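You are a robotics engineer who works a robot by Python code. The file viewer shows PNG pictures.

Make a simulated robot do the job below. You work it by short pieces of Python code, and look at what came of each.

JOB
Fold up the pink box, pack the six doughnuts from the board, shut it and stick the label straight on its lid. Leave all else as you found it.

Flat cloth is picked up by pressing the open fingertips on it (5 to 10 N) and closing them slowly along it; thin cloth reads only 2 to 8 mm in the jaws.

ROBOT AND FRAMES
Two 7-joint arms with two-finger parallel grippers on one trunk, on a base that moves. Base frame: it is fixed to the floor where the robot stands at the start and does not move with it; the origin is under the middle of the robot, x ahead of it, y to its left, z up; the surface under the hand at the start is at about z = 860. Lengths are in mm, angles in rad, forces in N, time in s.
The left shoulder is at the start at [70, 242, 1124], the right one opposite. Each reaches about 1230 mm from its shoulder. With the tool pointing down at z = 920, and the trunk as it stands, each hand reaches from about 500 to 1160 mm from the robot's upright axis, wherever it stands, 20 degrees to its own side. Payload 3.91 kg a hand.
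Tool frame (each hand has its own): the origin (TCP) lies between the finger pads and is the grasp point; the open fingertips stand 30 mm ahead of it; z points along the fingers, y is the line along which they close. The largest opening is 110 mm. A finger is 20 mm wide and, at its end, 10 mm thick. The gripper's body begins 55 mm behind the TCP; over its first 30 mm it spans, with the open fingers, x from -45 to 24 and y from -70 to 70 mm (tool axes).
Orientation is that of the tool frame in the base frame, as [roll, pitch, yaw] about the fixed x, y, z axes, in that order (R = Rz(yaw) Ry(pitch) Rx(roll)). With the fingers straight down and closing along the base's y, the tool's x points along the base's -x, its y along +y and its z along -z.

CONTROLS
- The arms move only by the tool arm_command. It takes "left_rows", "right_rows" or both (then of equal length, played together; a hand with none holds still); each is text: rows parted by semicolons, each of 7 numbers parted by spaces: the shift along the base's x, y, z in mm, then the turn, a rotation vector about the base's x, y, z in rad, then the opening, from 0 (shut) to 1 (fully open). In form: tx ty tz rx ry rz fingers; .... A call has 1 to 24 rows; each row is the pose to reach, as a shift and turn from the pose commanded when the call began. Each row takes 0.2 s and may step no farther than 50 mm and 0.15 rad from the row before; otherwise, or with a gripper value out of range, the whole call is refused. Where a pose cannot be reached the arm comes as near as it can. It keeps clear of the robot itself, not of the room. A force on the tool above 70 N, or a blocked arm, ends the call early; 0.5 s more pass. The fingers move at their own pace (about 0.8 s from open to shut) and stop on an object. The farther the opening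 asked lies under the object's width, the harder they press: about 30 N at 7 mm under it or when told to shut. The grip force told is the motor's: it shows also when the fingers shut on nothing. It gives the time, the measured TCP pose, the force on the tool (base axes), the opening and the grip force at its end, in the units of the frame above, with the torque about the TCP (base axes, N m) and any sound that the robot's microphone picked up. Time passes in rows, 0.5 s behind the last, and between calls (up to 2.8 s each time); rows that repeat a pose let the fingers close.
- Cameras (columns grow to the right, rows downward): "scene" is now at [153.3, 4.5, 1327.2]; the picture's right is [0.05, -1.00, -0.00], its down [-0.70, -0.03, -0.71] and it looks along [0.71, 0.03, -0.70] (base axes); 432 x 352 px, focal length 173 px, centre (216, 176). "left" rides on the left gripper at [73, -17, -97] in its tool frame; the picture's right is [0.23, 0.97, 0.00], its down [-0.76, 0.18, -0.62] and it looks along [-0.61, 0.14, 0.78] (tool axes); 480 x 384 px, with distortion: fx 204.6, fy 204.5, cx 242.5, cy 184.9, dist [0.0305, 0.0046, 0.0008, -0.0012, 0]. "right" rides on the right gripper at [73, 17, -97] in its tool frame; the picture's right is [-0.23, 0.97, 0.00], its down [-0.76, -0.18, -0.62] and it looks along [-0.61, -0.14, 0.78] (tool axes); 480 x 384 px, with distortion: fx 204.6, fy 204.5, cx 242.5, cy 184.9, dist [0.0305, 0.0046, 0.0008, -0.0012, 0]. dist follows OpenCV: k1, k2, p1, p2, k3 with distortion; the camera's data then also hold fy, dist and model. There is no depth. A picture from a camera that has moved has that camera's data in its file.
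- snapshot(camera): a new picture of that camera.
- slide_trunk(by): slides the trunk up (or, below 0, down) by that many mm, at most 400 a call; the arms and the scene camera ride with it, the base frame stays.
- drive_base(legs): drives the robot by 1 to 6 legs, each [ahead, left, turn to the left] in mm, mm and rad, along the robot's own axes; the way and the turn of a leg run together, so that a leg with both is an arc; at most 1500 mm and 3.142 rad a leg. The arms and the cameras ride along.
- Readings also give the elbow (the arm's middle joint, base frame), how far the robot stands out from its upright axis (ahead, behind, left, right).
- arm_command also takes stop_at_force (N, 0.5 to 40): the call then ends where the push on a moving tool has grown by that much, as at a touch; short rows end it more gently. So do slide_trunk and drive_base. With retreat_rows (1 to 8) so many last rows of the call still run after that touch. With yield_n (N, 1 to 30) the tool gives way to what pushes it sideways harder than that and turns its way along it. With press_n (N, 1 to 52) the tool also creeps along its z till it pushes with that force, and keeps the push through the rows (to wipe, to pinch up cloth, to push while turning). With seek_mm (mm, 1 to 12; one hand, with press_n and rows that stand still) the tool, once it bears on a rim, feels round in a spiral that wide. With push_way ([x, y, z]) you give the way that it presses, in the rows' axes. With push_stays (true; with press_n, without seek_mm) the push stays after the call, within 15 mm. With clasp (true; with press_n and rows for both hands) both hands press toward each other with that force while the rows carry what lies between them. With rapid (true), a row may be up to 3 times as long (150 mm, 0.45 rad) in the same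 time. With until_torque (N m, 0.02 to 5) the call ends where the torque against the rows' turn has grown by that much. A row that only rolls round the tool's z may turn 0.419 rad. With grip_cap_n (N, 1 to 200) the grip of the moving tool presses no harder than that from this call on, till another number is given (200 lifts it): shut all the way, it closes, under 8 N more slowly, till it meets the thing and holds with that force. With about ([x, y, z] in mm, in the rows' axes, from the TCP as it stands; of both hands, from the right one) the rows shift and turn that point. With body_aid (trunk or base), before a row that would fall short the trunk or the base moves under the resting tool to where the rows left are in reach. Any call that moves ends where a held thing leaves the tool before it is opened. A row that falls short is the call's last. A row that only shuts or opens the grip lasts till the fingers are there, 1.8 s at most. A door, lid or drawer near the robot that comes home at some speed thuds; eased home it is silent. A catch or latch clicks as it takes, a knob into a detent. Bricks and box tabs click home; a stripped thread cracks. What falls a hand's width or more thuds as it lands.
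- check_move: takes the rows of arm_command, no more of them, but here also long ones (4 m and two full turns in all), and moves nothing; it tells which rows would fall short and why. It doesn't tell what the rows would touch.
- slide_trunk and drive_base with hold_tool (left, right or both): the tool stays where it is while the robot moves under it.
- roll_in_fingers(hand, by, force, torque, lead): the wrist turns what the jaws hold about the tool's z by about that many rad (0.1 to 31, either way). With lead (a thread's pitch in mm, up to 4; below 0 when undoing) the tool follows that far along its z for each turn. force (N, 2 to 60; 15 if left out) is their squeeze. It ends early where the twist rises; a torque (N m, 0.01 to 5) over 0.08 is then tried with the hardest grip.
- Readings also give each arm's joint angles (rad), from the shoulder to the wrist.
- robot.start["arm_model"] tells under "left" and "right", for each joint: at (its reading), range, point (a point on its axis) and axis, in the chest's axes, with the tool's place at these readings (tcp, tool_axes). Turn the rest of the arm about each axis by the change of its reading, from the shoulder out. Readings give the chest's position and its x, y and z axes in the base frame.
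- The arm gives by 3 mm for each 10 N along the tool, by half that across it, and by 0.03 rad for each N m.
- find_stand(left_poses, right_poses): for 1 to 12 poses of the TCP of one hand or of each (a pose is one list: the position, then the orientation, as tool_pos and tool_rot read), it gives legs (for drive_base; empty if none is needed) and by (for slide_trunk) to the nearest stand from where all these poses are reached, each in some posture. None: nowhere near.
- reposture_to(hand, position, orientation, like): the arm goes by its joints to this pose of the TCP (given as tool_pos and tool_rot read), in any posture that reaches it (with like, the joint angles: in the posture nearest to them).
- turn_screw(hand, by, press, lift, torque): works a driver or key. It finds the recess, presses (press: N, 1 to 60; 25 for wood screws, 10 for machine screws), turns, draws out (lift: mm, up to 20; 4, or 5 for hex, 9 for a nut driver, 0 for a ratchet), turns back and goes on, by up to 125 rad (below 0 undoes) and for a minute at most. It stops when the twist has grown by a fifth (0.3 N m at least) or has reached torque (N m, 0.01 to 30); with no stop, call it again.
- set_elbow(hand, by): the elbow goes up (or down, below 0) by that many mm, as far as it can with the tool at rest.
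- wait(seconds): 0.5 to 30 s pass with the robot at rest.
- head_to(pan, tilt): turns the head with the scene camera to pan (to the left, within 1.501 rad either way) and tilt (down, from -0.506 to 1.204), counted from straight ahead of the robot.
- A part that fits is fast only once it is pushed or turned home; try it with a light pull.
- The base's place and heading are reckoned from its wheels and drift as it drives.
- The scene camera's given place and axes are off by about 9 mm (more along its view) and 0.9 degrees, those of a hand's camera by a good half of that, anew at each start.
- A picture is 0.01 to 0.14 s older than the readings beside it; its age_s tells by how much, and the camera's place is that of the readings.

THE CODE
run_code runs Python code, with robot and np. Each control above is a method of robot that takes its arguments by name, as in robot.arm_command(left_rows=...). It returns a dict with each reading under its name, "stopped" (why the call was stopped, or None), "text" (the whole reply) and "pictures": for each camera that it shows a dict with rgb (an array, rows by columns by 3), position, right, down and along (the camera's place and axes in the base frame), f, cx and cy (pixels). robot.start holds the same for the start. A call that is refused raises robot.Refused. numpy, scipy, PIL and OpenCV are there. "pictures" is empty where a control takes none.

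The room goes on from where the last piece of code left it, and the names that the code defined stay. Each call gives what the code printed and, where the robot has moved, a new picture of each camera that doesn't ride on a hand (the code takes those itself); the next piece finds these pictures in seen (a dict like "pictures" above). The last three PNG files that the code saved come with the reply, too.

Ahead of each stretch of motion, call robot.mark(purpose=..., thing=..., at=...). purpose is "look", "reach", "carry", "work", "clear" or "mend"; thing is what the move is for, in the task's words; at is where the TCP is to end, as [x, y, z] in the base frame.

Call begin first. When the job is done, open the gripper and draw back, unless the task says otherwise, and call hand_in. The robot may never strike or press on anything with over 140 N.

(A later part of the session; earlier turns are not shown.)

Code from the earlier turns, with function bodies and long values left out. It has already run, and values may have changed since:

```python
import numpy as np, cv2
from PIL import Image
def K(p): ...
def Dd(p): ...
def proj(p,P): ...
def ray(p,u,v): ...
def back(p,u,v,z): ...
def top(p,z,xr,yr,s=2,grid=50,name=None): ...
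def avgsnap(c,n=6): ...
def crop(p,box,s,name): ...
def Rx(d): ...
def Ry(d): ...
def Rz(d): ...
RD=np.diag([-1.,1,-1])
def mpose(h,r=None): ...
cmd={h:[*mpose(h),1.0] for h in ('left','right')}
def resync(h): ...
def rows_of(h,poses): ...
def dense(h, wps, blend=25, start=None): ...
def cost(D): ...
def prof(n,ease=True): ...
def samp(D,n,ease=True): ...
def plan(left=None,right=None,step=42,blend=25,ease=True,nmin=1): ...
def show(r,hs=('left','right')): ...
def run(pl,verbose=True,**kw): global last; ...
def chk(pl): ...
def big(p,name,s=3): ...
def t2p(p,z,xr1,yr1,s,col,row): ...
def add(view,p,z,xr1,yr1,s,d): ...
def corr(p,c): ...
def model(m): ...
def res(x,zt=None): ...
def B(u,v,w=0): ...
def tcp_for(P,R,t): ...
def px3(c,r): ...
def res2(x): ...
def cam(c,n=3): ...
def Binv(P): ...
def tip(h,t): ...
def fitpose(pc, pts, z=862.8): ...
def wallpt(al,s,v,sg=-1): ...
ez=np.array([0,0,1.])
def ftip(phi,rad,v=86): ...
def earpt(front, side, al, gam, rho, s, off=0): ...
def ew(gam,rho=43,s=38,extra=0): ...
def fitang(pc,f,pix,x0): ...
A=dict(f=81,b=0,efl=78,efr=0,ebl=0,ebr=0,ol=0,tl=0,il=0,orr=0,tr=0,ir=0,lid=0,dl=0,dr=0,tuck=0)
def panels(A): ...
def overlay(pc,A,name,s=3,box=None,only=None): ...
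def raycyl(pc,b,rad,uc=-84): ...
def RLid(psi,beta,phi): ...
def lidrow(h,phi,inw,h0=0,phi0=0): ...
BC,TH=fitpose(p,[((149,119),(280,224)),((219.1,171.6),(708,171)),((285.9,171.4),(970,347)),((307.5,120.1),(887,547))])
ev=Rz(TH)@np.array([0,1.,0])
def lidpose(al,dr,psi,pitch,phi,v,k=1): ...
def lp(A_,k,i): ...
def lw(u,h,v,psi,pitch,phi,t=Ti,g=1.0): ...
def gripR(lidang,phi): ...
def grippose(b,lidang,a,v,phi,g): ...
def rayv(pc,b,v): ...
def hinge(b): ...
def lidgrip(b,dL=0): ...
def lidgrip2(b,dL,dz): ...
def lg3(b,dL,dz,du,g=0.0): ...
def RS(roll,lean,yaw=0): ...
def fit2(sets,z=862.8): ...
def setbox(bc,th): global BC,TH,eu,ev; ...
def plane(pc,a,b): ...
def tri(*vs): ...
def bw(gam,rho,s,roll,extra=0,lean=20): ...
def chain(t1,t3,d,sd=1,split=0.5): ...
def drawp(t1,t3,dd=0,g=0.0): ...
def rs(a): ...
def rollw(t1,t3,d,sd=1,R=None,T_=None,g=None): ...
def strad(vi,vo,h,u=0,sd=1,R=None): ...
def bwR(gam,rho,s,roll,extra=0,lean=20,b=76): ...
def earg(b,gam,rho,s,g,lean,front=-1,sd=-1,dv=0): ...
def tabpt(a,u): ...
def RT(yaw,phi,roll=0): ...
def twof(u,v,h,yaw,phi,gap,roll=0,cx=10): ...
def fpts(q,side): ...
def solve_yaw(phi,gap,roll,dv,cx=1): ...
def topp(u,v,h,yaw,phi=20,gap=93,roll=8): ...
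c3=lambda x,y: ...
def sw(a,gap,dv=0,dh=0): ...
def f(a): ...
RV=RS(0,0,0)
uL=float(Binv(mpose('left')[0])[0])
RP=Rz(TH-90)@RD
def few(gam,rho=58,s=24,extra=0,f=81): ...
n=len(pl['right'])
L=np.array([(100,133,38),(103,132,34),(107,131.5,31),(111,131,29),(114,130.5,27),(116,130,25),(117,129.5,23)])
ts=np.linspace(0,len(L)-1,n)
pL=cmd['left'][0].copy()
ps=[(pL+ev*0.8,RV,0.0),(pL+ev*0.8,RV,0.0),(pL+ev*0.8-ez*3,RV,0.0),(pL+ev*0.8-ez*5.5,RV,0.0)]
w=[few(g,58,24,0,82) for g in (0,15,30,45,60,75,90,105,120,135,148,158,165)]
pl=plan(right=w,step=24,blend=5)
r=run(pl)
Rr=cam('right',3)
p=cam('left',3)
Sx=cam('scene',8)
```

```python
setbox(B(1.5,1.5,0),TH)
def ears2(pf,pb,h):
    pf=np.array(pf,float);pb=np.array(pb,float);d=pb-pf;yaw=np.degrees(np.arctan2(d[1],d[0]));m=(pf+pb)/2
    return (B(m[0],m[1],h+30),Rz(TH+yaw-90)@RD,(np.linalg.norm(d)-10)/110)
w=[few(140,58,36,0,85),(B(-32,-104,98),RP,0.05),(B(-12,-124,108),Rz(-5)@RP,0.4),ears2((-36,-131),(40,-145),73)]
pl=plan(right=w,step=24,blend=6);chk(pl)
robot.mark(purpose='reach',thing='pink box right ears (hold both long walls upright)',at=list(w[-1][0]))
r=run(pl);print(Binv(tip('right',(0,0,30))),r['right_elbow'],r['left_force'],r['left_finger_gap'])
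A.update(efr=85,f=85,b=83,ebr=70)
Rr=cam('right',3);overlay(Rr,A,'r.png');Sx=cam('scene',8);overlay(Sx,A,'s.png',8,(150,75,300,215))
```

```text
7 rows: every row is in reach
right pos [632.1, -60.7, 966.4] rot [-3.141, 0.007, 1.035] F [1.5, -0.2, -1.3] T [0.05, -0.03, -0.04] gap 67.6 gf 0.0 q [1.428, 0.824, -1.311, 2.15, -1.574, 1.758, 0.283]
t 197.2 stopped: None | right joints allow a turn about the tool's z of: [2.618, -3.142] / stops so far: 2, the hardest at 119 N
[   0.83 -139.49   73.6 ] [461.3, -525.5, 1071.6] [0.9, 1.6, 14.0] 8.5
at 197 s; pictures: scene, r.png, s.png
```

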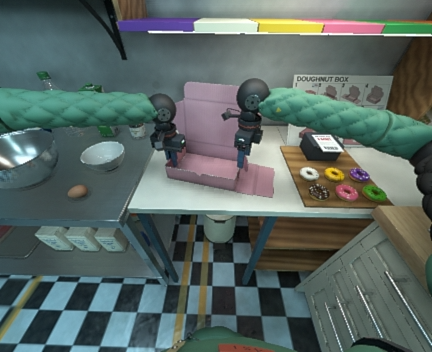

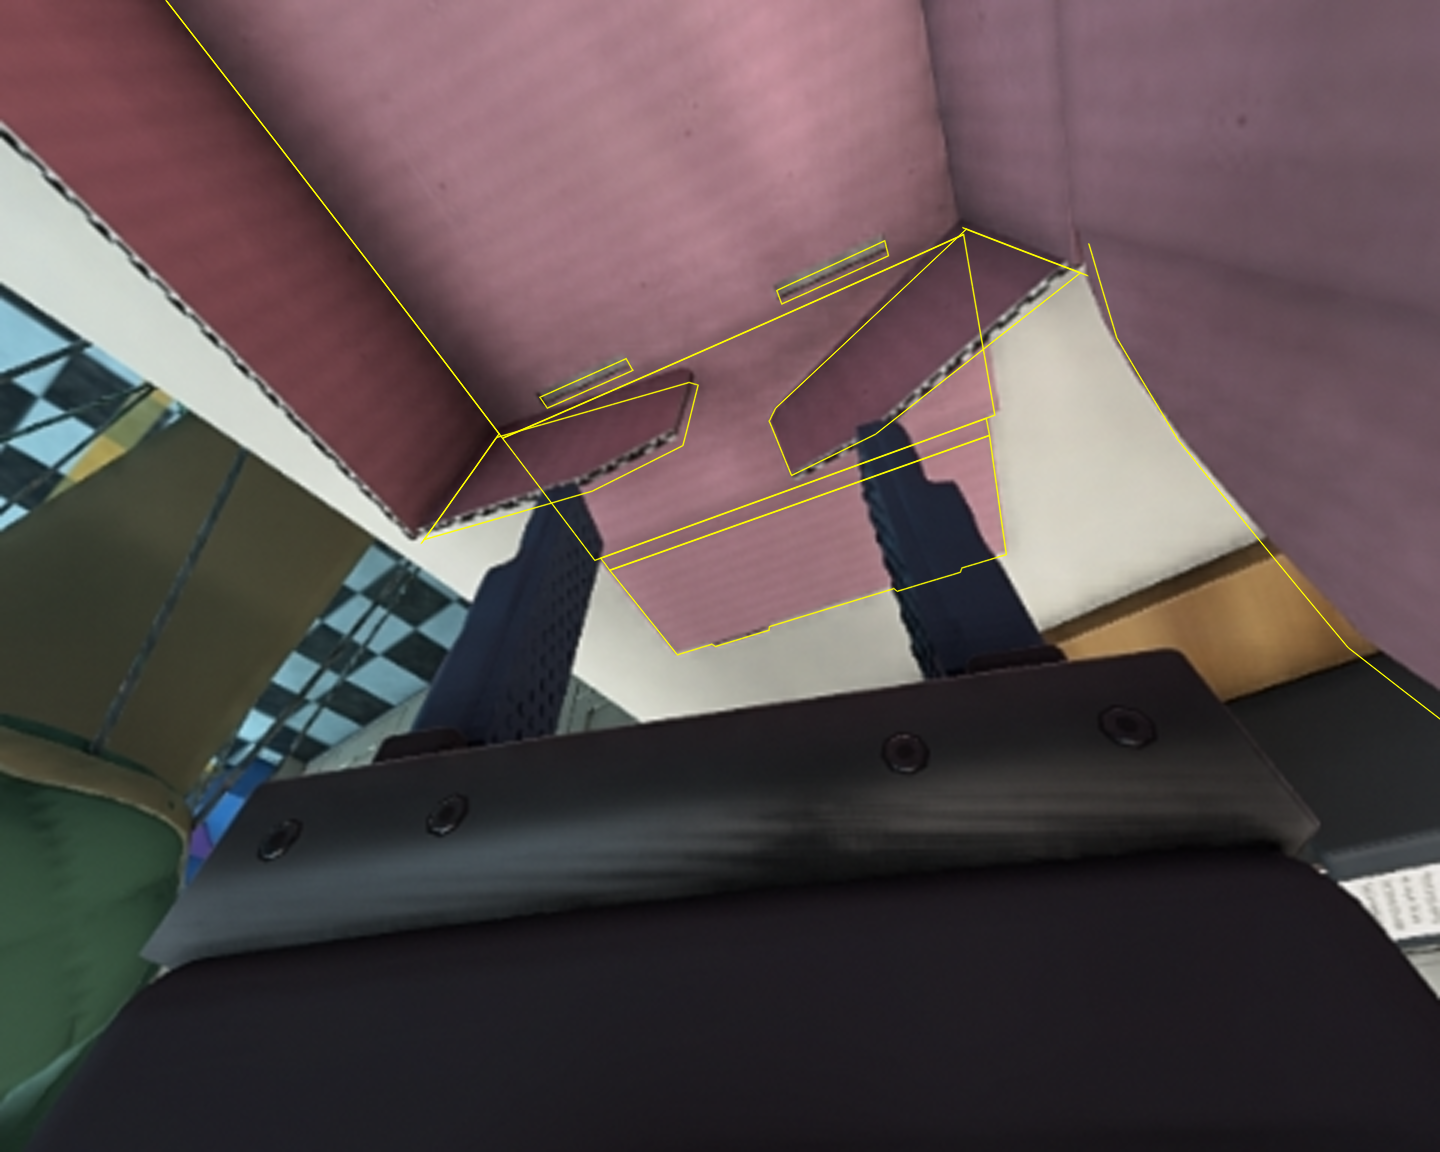

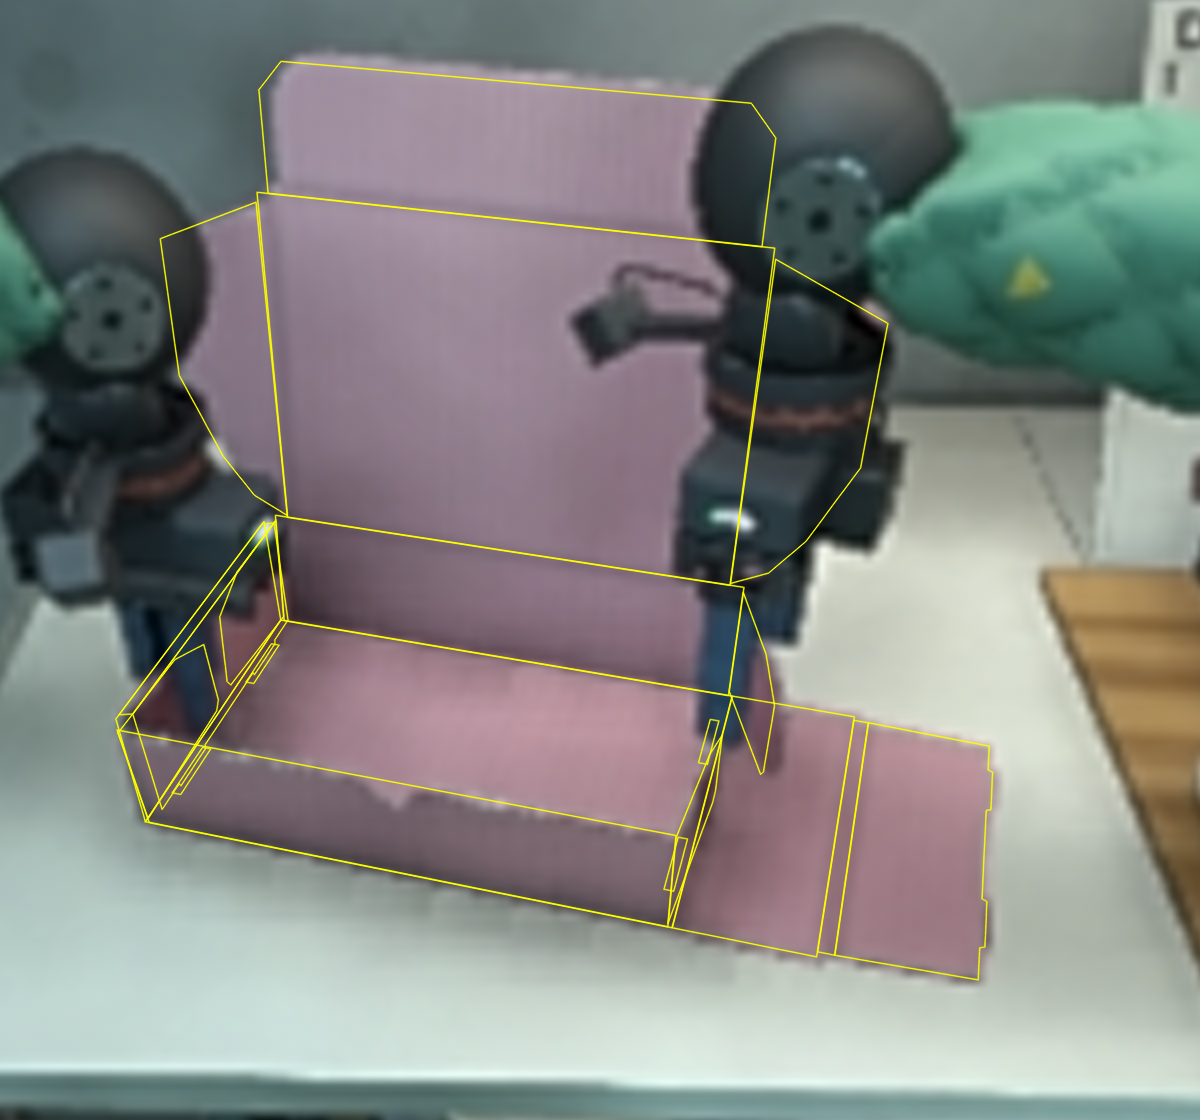

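```python
ps=[ears2((-36,-129),(40,-144),67),ears2((-36,-129),(40,-144),63),ears2((-36,-129),(40,-144),60.5),ears2((-35,-128),(37.5,-140),59),ears2((-33.5,-126.5),(35.5,-135),57.5),ears2((-32,-125),(33.5,-129),56),ears2((-30.5,-123),(31.5,-123),54.5)]
ps.append(ps[-1])
print([round(q[2]*110,1) for q in ps])
robot.mark(purpose='work',thing='pink box right ears (hold both long walls upright)',at=list(ps[-1][0]))
r=run({'right':ps},stop_at_force=22);print(Binv(tip('right',(0,0,30))),r['left_force'],r['left_finger_gap'],Binv(mpose('left')[0]))
A.update(efr=93,f=90,b=90,ebr=93)
Rr=cam('right',3);overlay(Rr,A,'r.png');p=cam('left',3);crop(p,(200,50,320,200),8,'l.png');Sx=cam('scene',8);overlay(Sx,A,'s.png',8,(150,75,300,215))
```

```text
[np.float64(67.5), np.float64(67.5), np.float64(67.5), np.float64(63.5), np.float64(59.5), np.float64(55.6), np.float64(52.0), np.float64(52.0)]
right pos [635.6, -45.6, 952.1] rot [-3.128, 0.003, 1.214] F [-3.0, 1.5, 14.2] T [0.23, 0.58, 0.0] gap 52.3 gf 2.0 q [1.421, 0.796, -1.332, 2.129, -1.583, 1.738, 0.11]
t 199.1 stopped: None | right joints allow a turn about the tool's z of: [2.793, -2.967] / stops so far: 2, the hardest at 119 N
[  -1.46 -124.     59.3 ] [2.4, -0.6, 12.6] 8.6 [-38.41 123.02  52.8 ]
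at 199 s; pictures: scene, r.png, l.png, s.png
```

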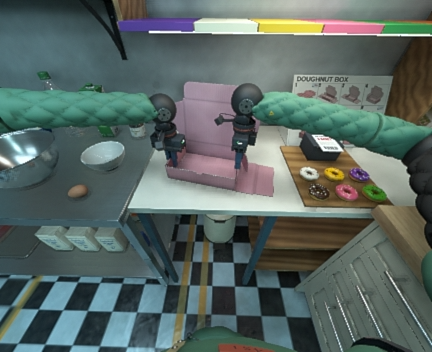

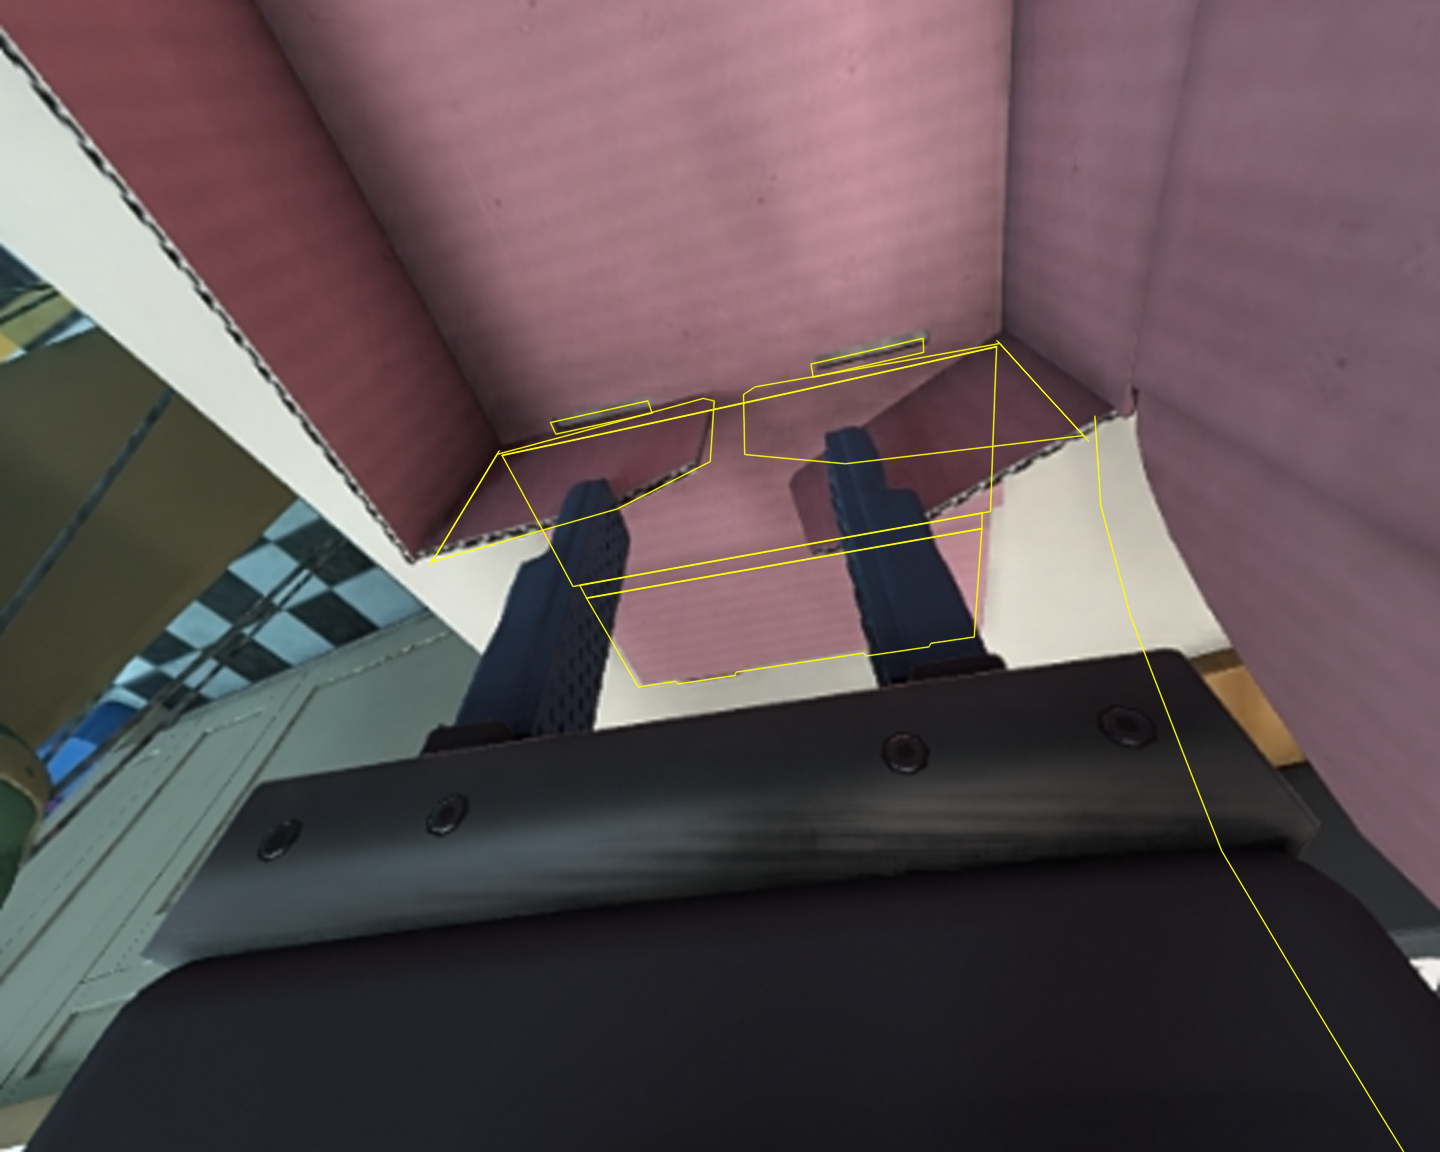

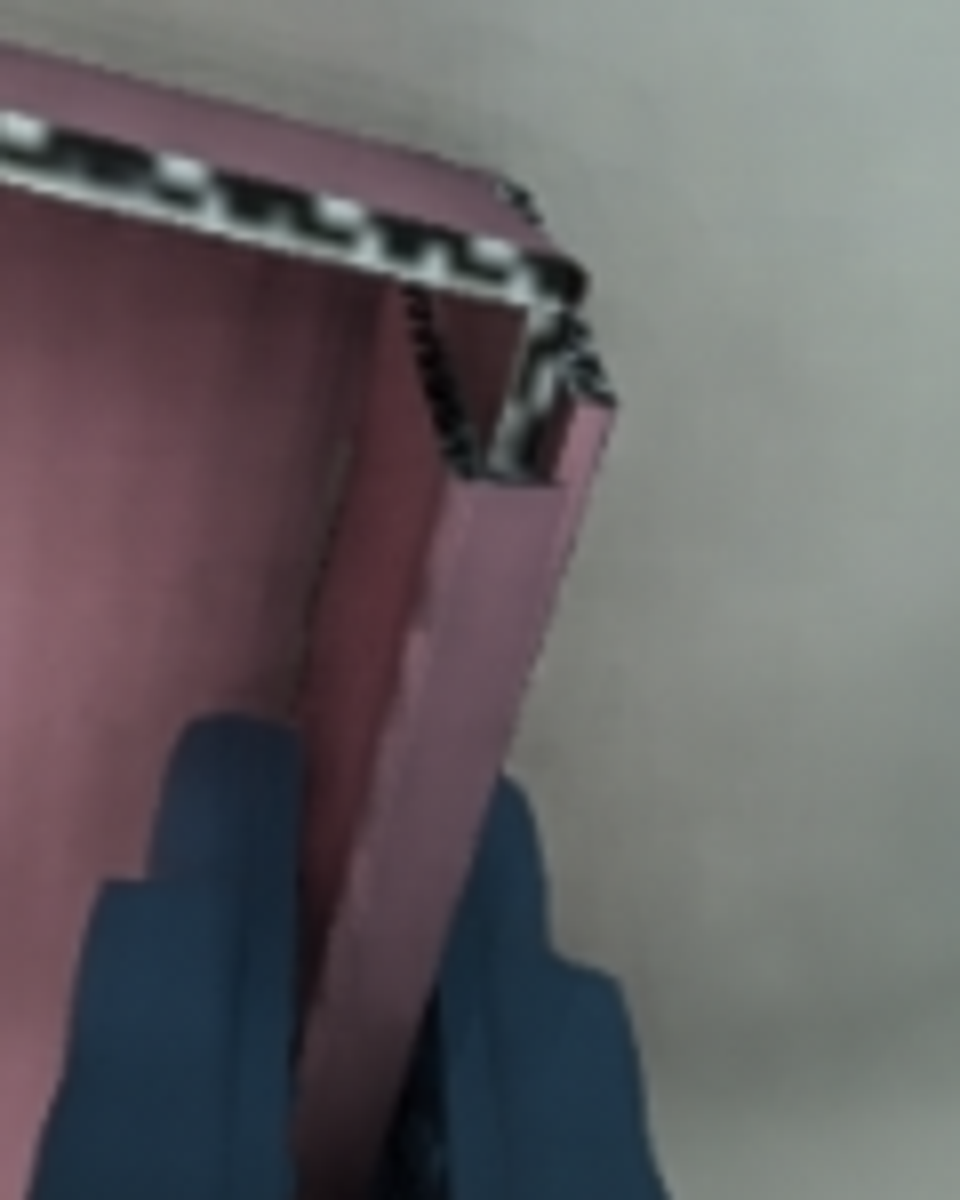

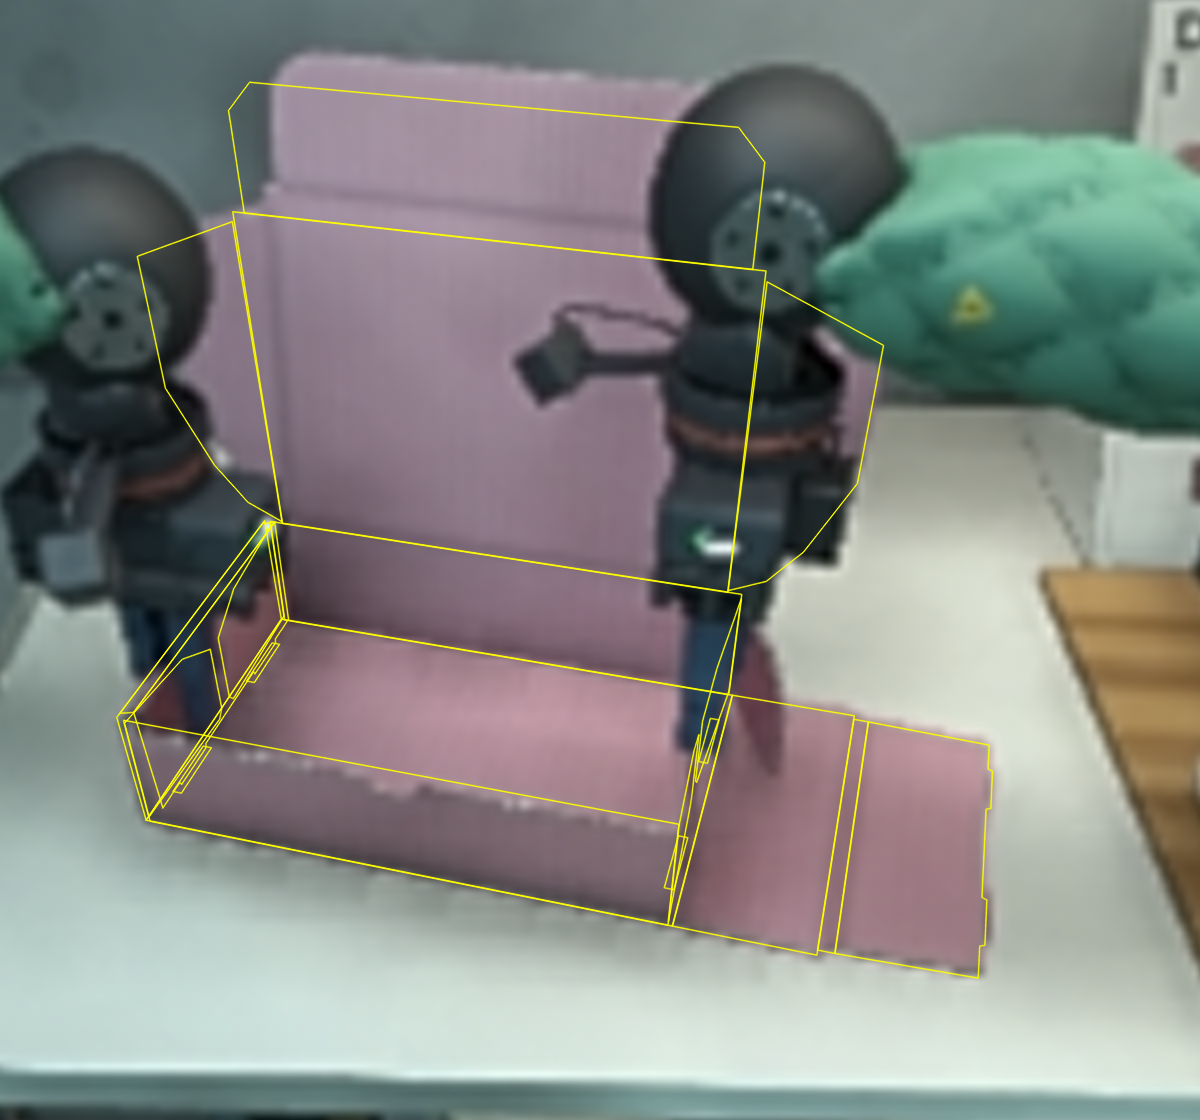

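```python
resync('right');cmd['right'][2]=52/110
e2=lambda v,h,vb=None,uf=-31,ub=35:ears2((uf,v),(ub,v if vb is None else vb),h)
w=[e2(-124,70),e2(-150,73,-160),e2(-158,66,-172),e2(-156,46,-170),e2(-135,45,-138),e2(-118,45,-114),e2(-120,60,-117),e2(-124,73,-124),e2(-128,72,-131,-33,38)]
pl=plan(right=w,step=22,blend=5);chk(pl)
robot.mark(purpose='mend',thing='pink box back right ear (push in again)',at=list(w[-1][0]))
r=run(pl);print(Binv(tip('right',(0,0,30))),r['left_force'],r['left_finger_gap'])
A.update(efr=88,f=86,b=82,ebr=85)
Rr=cam('right',3);overlay(Rr,A,'r.png');p=cam('left',3);crop(p,(200,50,320,200),8,'l.png');Sx=cam('scene',8);overlay(Sx,A,'s.png',8,(150,75,300,215))
```

```text
12 rows: every row is in reach
right pos [638.2, -52.5, 959.1] rot [3.125, 0.002, 1.176] F [-0.2, -0.7, 0.6] T [-0.01, 0.02, 0.0] gap 61.2 gf 0.1 q [1.44, 0.808, -1.332, 2.142, -1.593, 1.742, 0.145]
t 201.9 stopped: None | right joints allow a turn about the tool's z of: [2.793, -3.142] / stops so far: 2, the hardest at 119 N
[   4.27 -129.56   66.3 ] [-0.7, 0.5, 12.8] 8.6
at 202 s; pictures: scene, r.png, l.png, s.png
```

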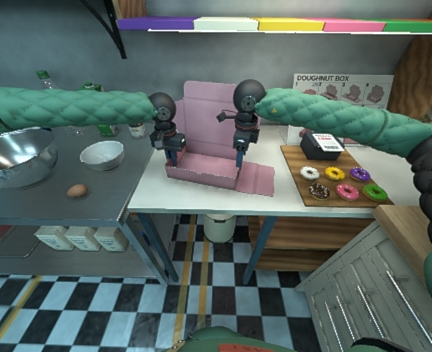

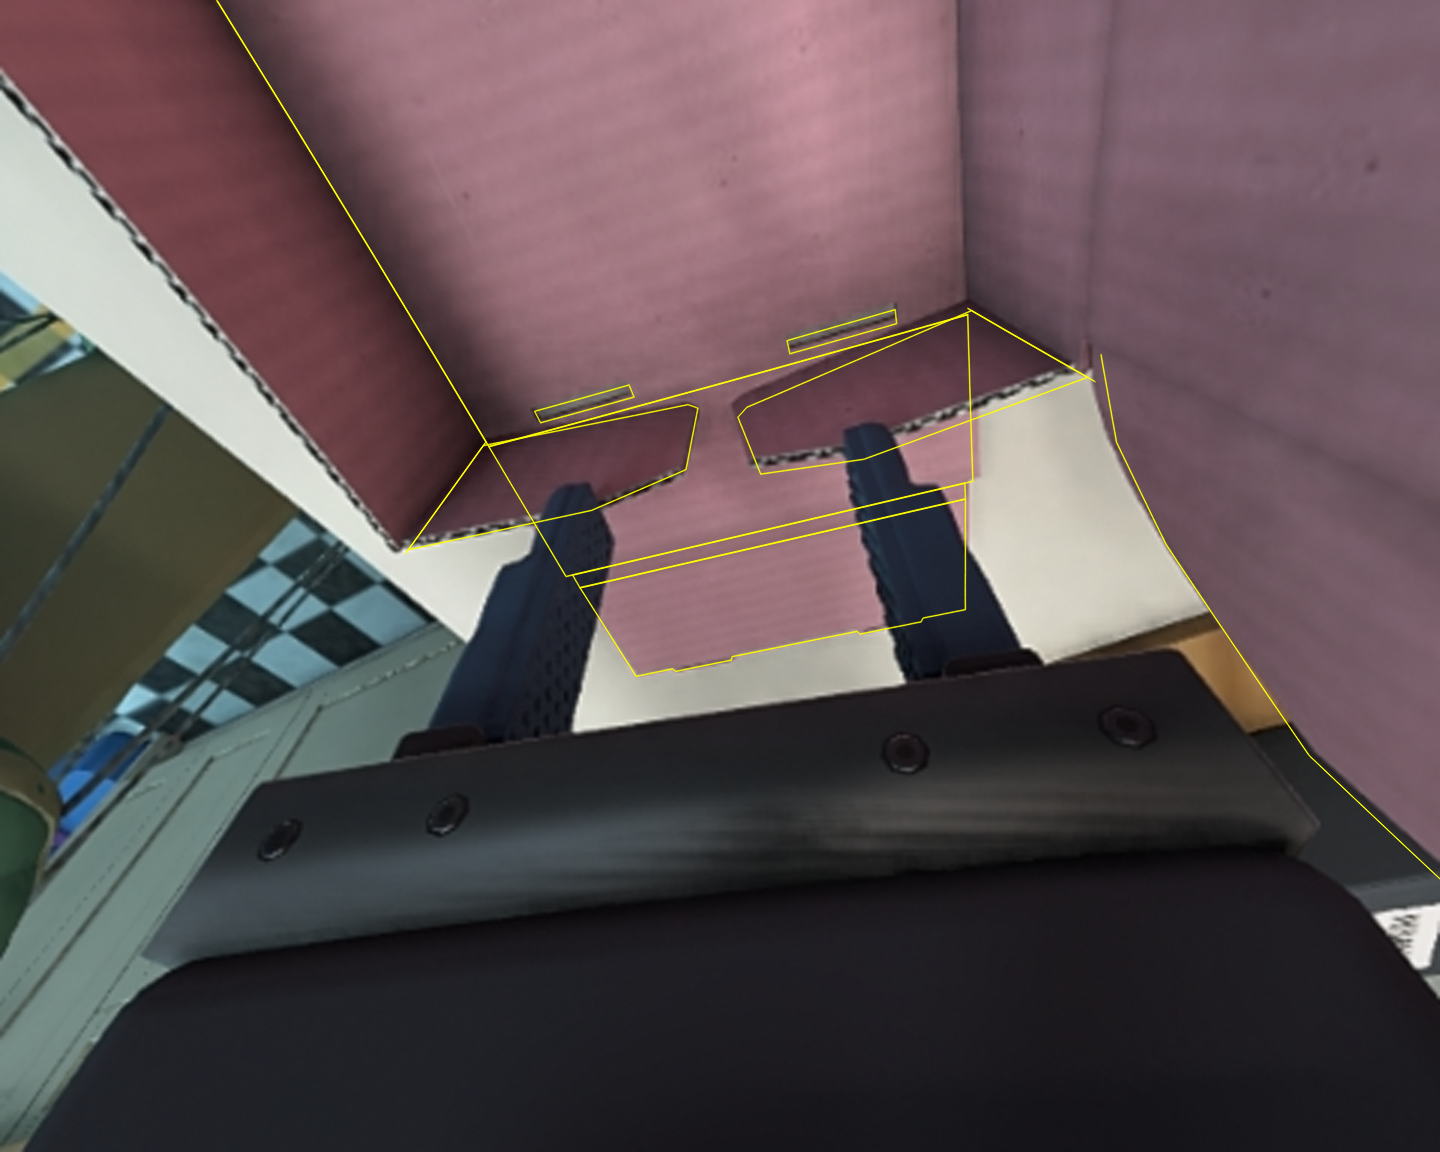

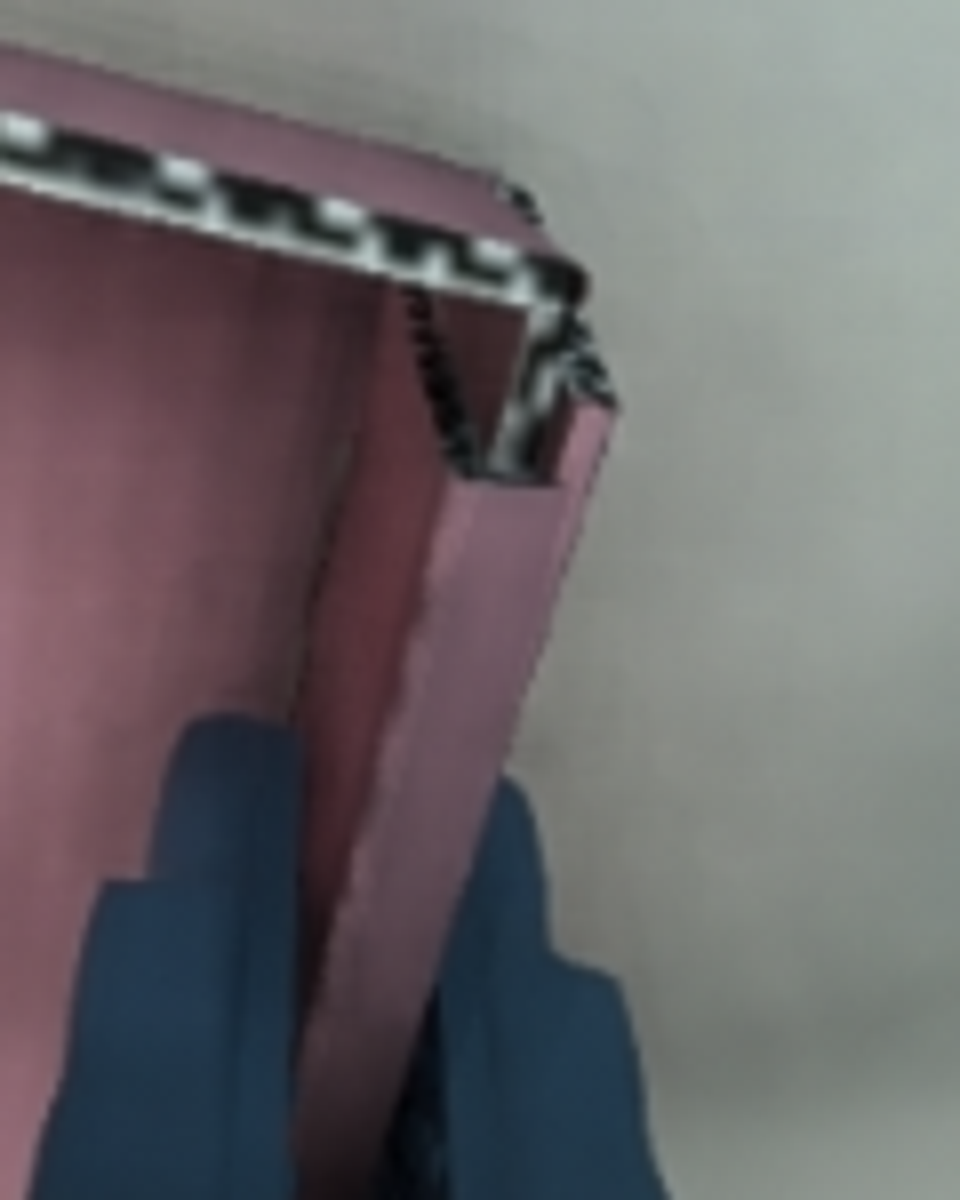

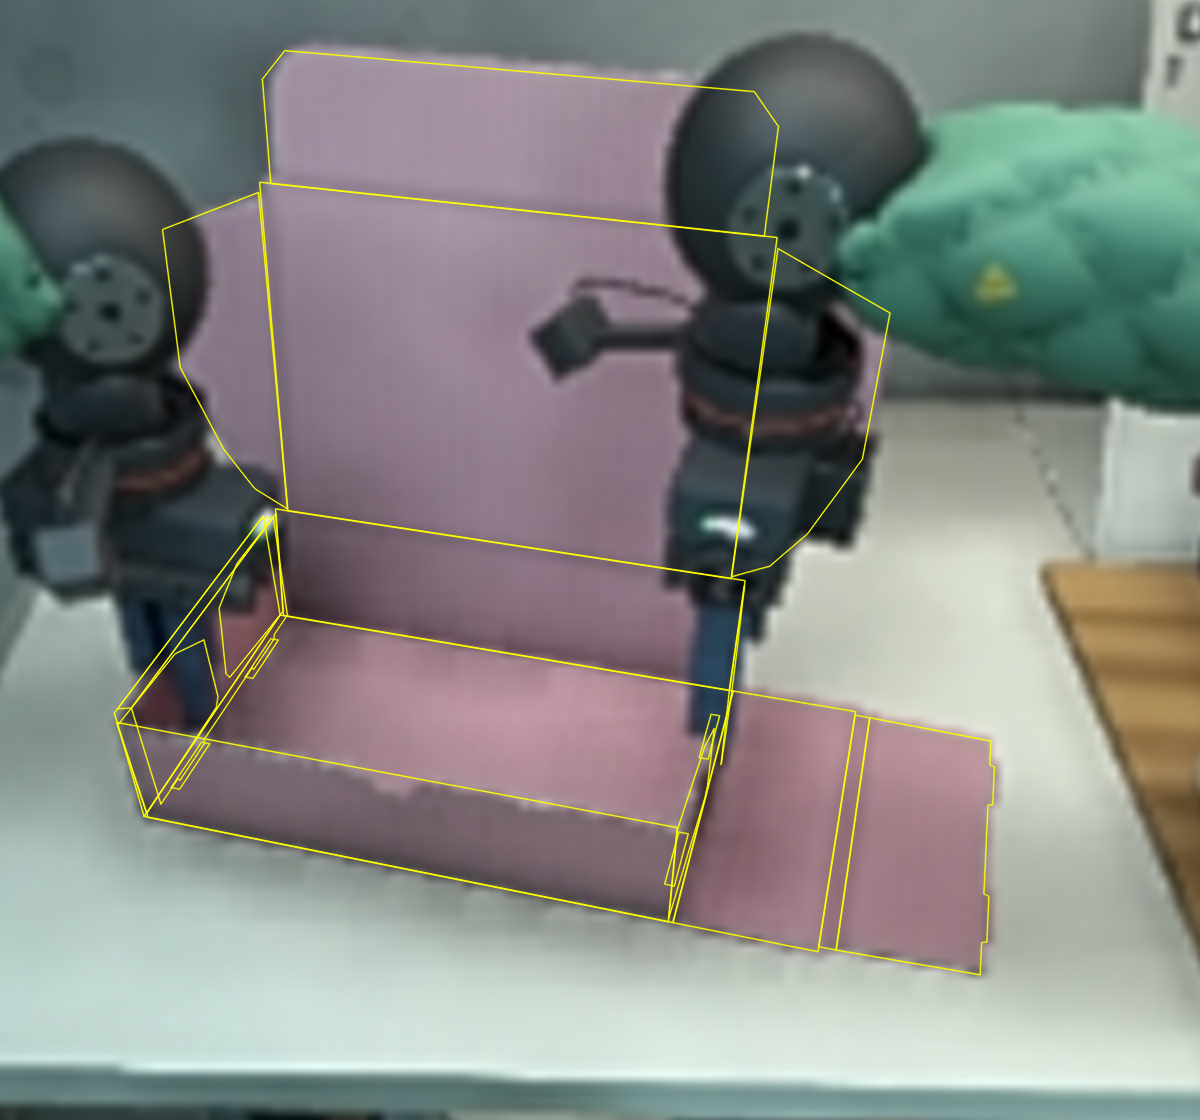

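```python
resync('right');cmd['right'][2]=61/110
ps=[ears2((-32,-128),(39,-127),63),ears2((-32,-128),(39,-127),60),ears2((-31.5,-128),(36,-127),57),ears2((-30.5,-128),(33.5,-127),54),ears2((-29,-128),(31.5,-127),51.5),ears2((-29,-128),(31.5,-127),49.5)]
ps.append(ps[-1])
print([round(q[2]*110,1) for q in ps])
robot.mark(purpose='work',thing='pink box right ears (hold both long walls upright)',at=list(ps[-1][0]+ez*7))
r=run({'right':ps},stop_at_force=36);print(Binv(tip('right',(0,0,30))),r['left_force'],r['left_finger_gap'],Binv(mpose('left')[0]))
A.update(efr=88,f=89,b=89,ebr=88)
Rr=cam('right',3);overlay(Rr,A,'r.png');p=cam('left',3);crop(p,(200,50,320,200),8,'l.png');Sx=cam('scene',8);overlay(Sx,A,'s.png',8,(150,75,300,215))
```

```text
[np.float64(61.0), np.float64(61.0), np.float64(57.5), np.float64(54.0), np.float64(50.5), np.float64(50.5), np.float64(50.5)]
right pos [637.2, -50.3, 953.3] rot [3.137, -0.007, 1.237] F [3.1, -0.7, 24.2] T [0.01, 0.1, -0.02] gap 51.7 gf 1.5 q [1.426, 0.808, -1.332, 2.136, -1.597, 1.73, 0.08]
t 203.4 stopped: None | right joints allow a turn about the tool's z of: [2.967, -2.967] / stops so far: 2, the hardest at 119 N
[   2.2  -127.55   60.5 ] [1.7, -0.4, 14.3] 8.6 [-36.79 123.83  53.3 ]
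at 203 s; pictures: scene, r.png, l.png, s.png
```

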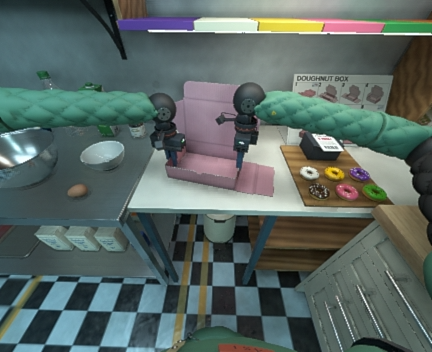

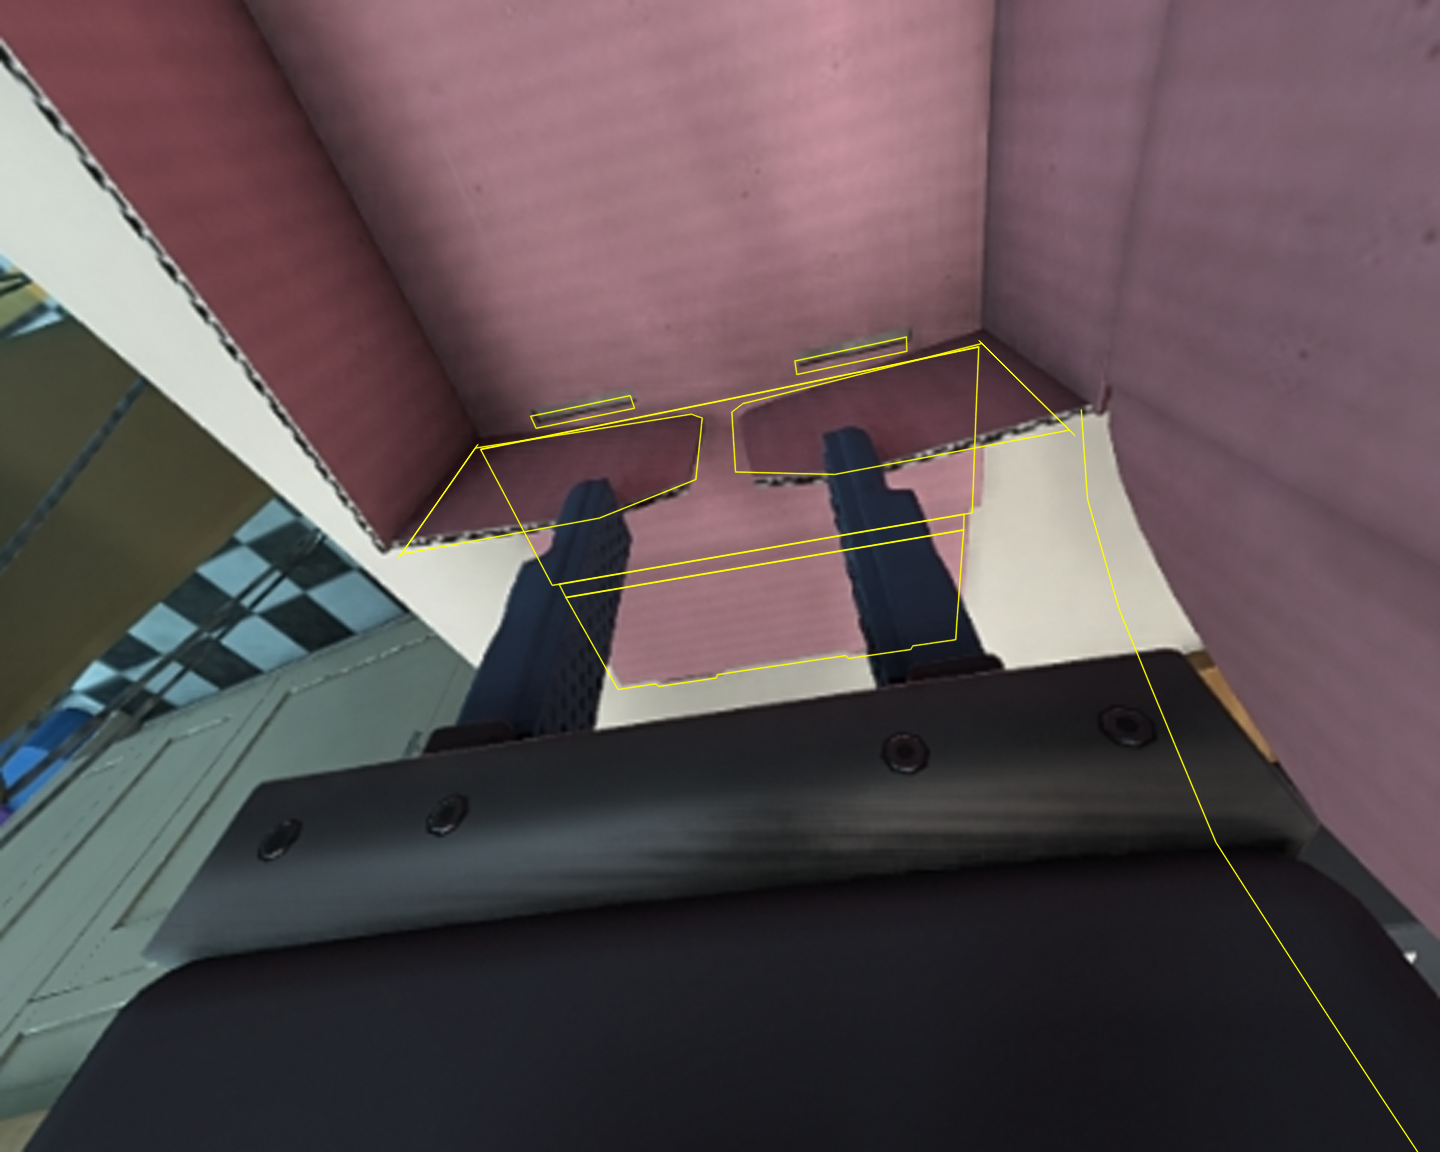

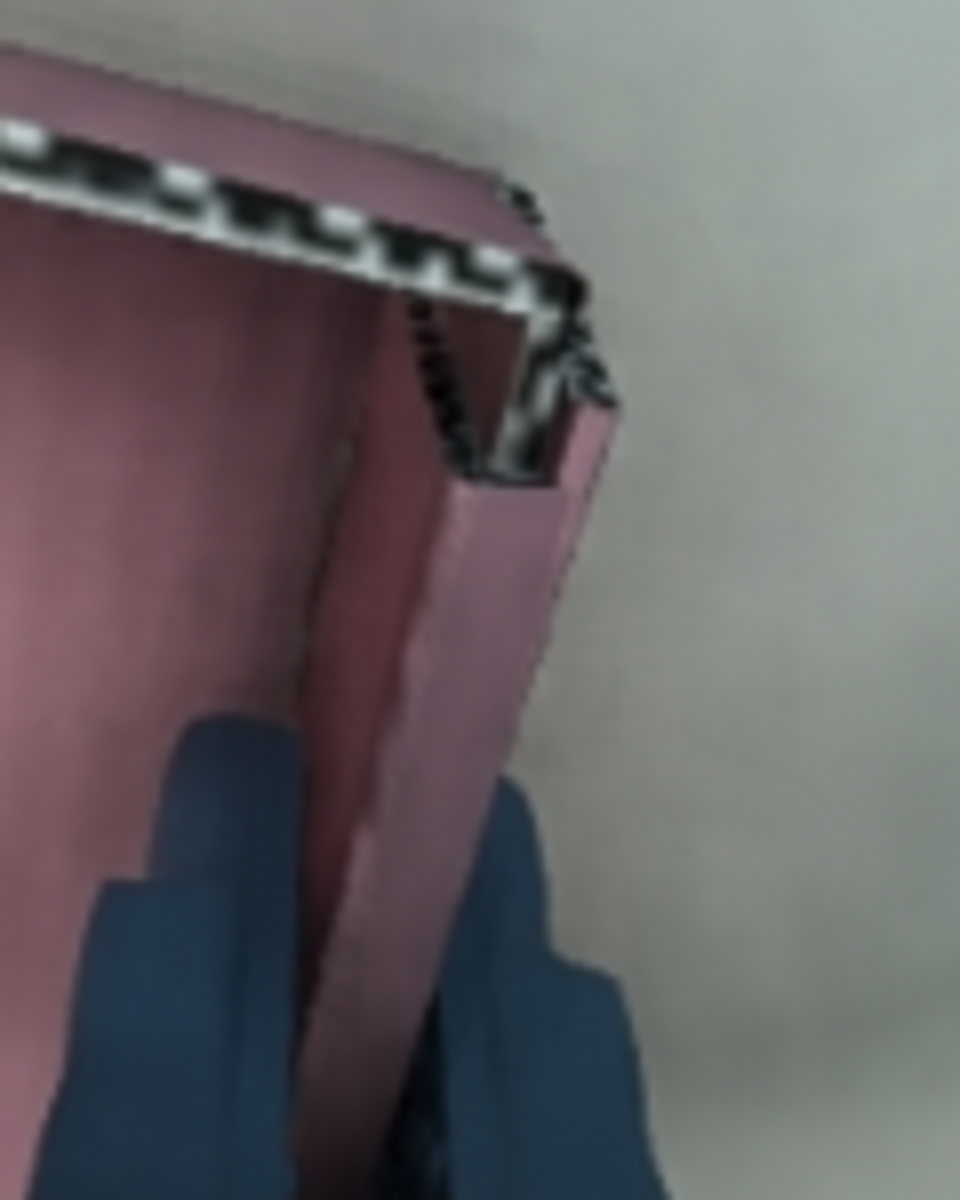

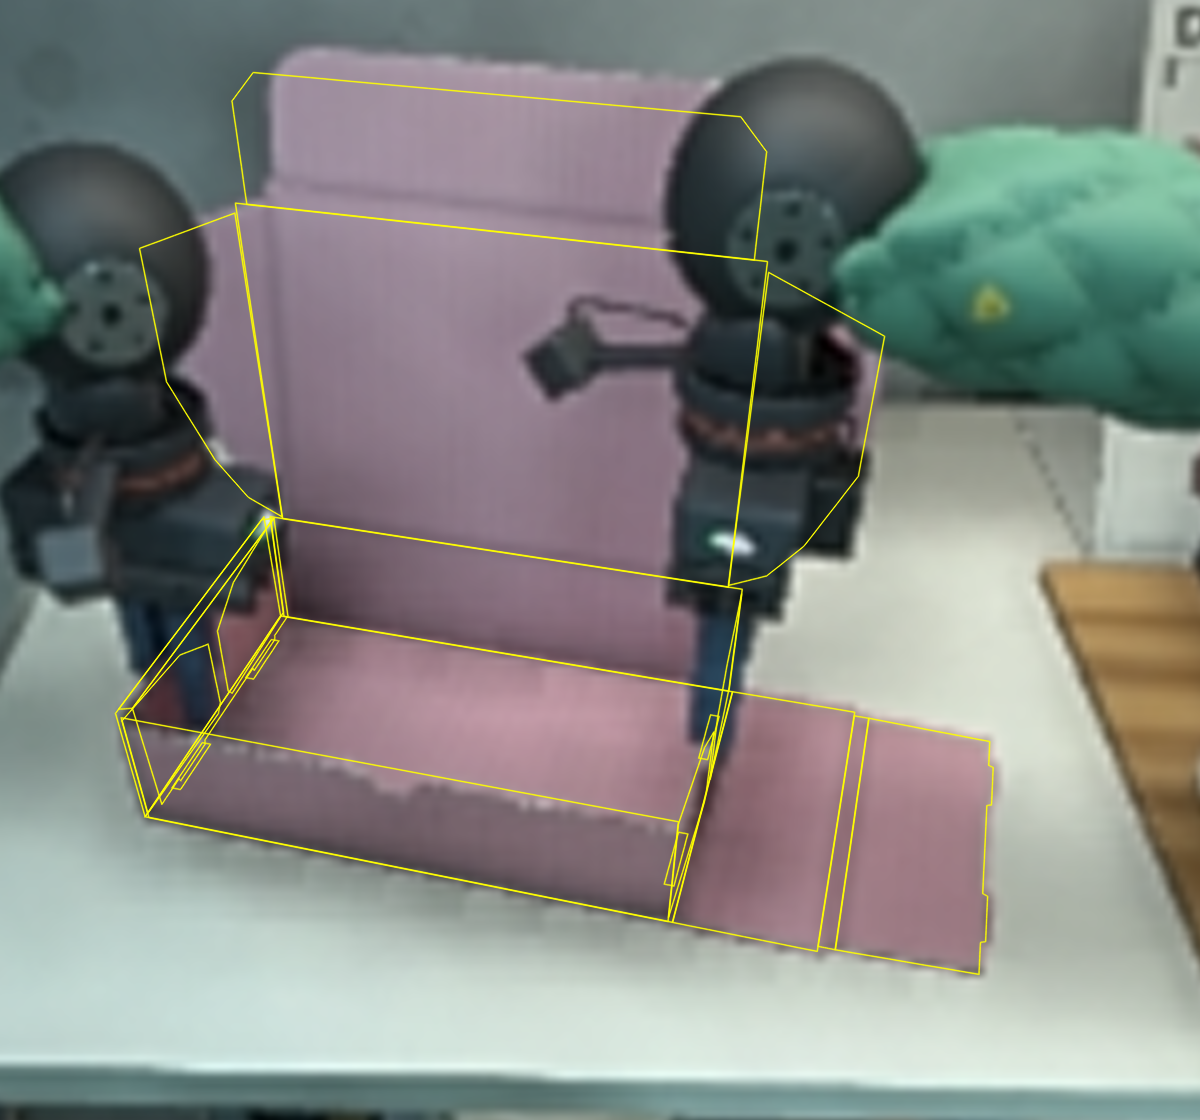

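```python
def palm(u,v,h,lam,gap,roll=0):
    R=RS(-roll,lam);return (tcp_for(B(u,v,h),R,(0,0,30)),R,gap/110)
pL=cmd['left'][0].copy();print(Binv(pL),Binv(mpose('left')[0]))
pr0,Rr0,gr=cmd['right']
wl=[palm(-37.5,122.5,19,0,11),palm(-37.5,121.5,22,0,15),palm(-37.5,121.5,23,1,15)]
pl={'left':wl,'right':[(pr0,Rr0,gr),(pr0-ez*1,Rr0,gr),(pr0-ez*2.5,Rr0,gr)]}
robot.mark(purpose='work',thing='pink box left wall (ease the squeeze, walls upright)',at=list(wl[-1][0]))
r=run(pl);print(Binv(tip('right',(0,0,30))),Binv(tip('left',(0,0,30))))
Rr=cam('right',3);overlay(Rr,A,'r.png');p=cam('left',3);crop(p,(200,50,320,200),8,'l.png');Sx=cam('scene',8);overlay(Sx,A,'s.png',8,(150,75,300,215))
```

```text
[-38.22 122.55  47.5 ] [-36.79 123.83  53.3 ]
left pos [686.6, 197.7, 915.7] rot [-3.137, 0.016, 2.789] F [-0.9, -1.4, -0.9] T [-0.03, 0.02, 0.01] gap 15.6 gf 0.6 q [1.738, 0.721, -1.778, 2.016, 1.625, -1.414, 0.922]
right pos [635.3, -50.6, 951.3] rot [3.137, -0.005, 1.234] F [4.6, -2.0, 26.9] T [-0.02, 0.11, 0.0] gap 47.8 gf 0.0 q [1.424, 0.81, -1.332, 2.138, -1.599, 1.73, 0.082]
t 204.3 stopped: None | left joints allow a turn about the tool's z of: [3.84, -2.094] / right joints allow a turn about the tool's z of: [2.967, -2.967] / stops so far: 2, the hardest at 119 N
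[   0.53 -128.55   58.5 ] [-36.92 121.87  22.9 ]
at 204 s; pictures: scene, r.png, l.png, s.png
```

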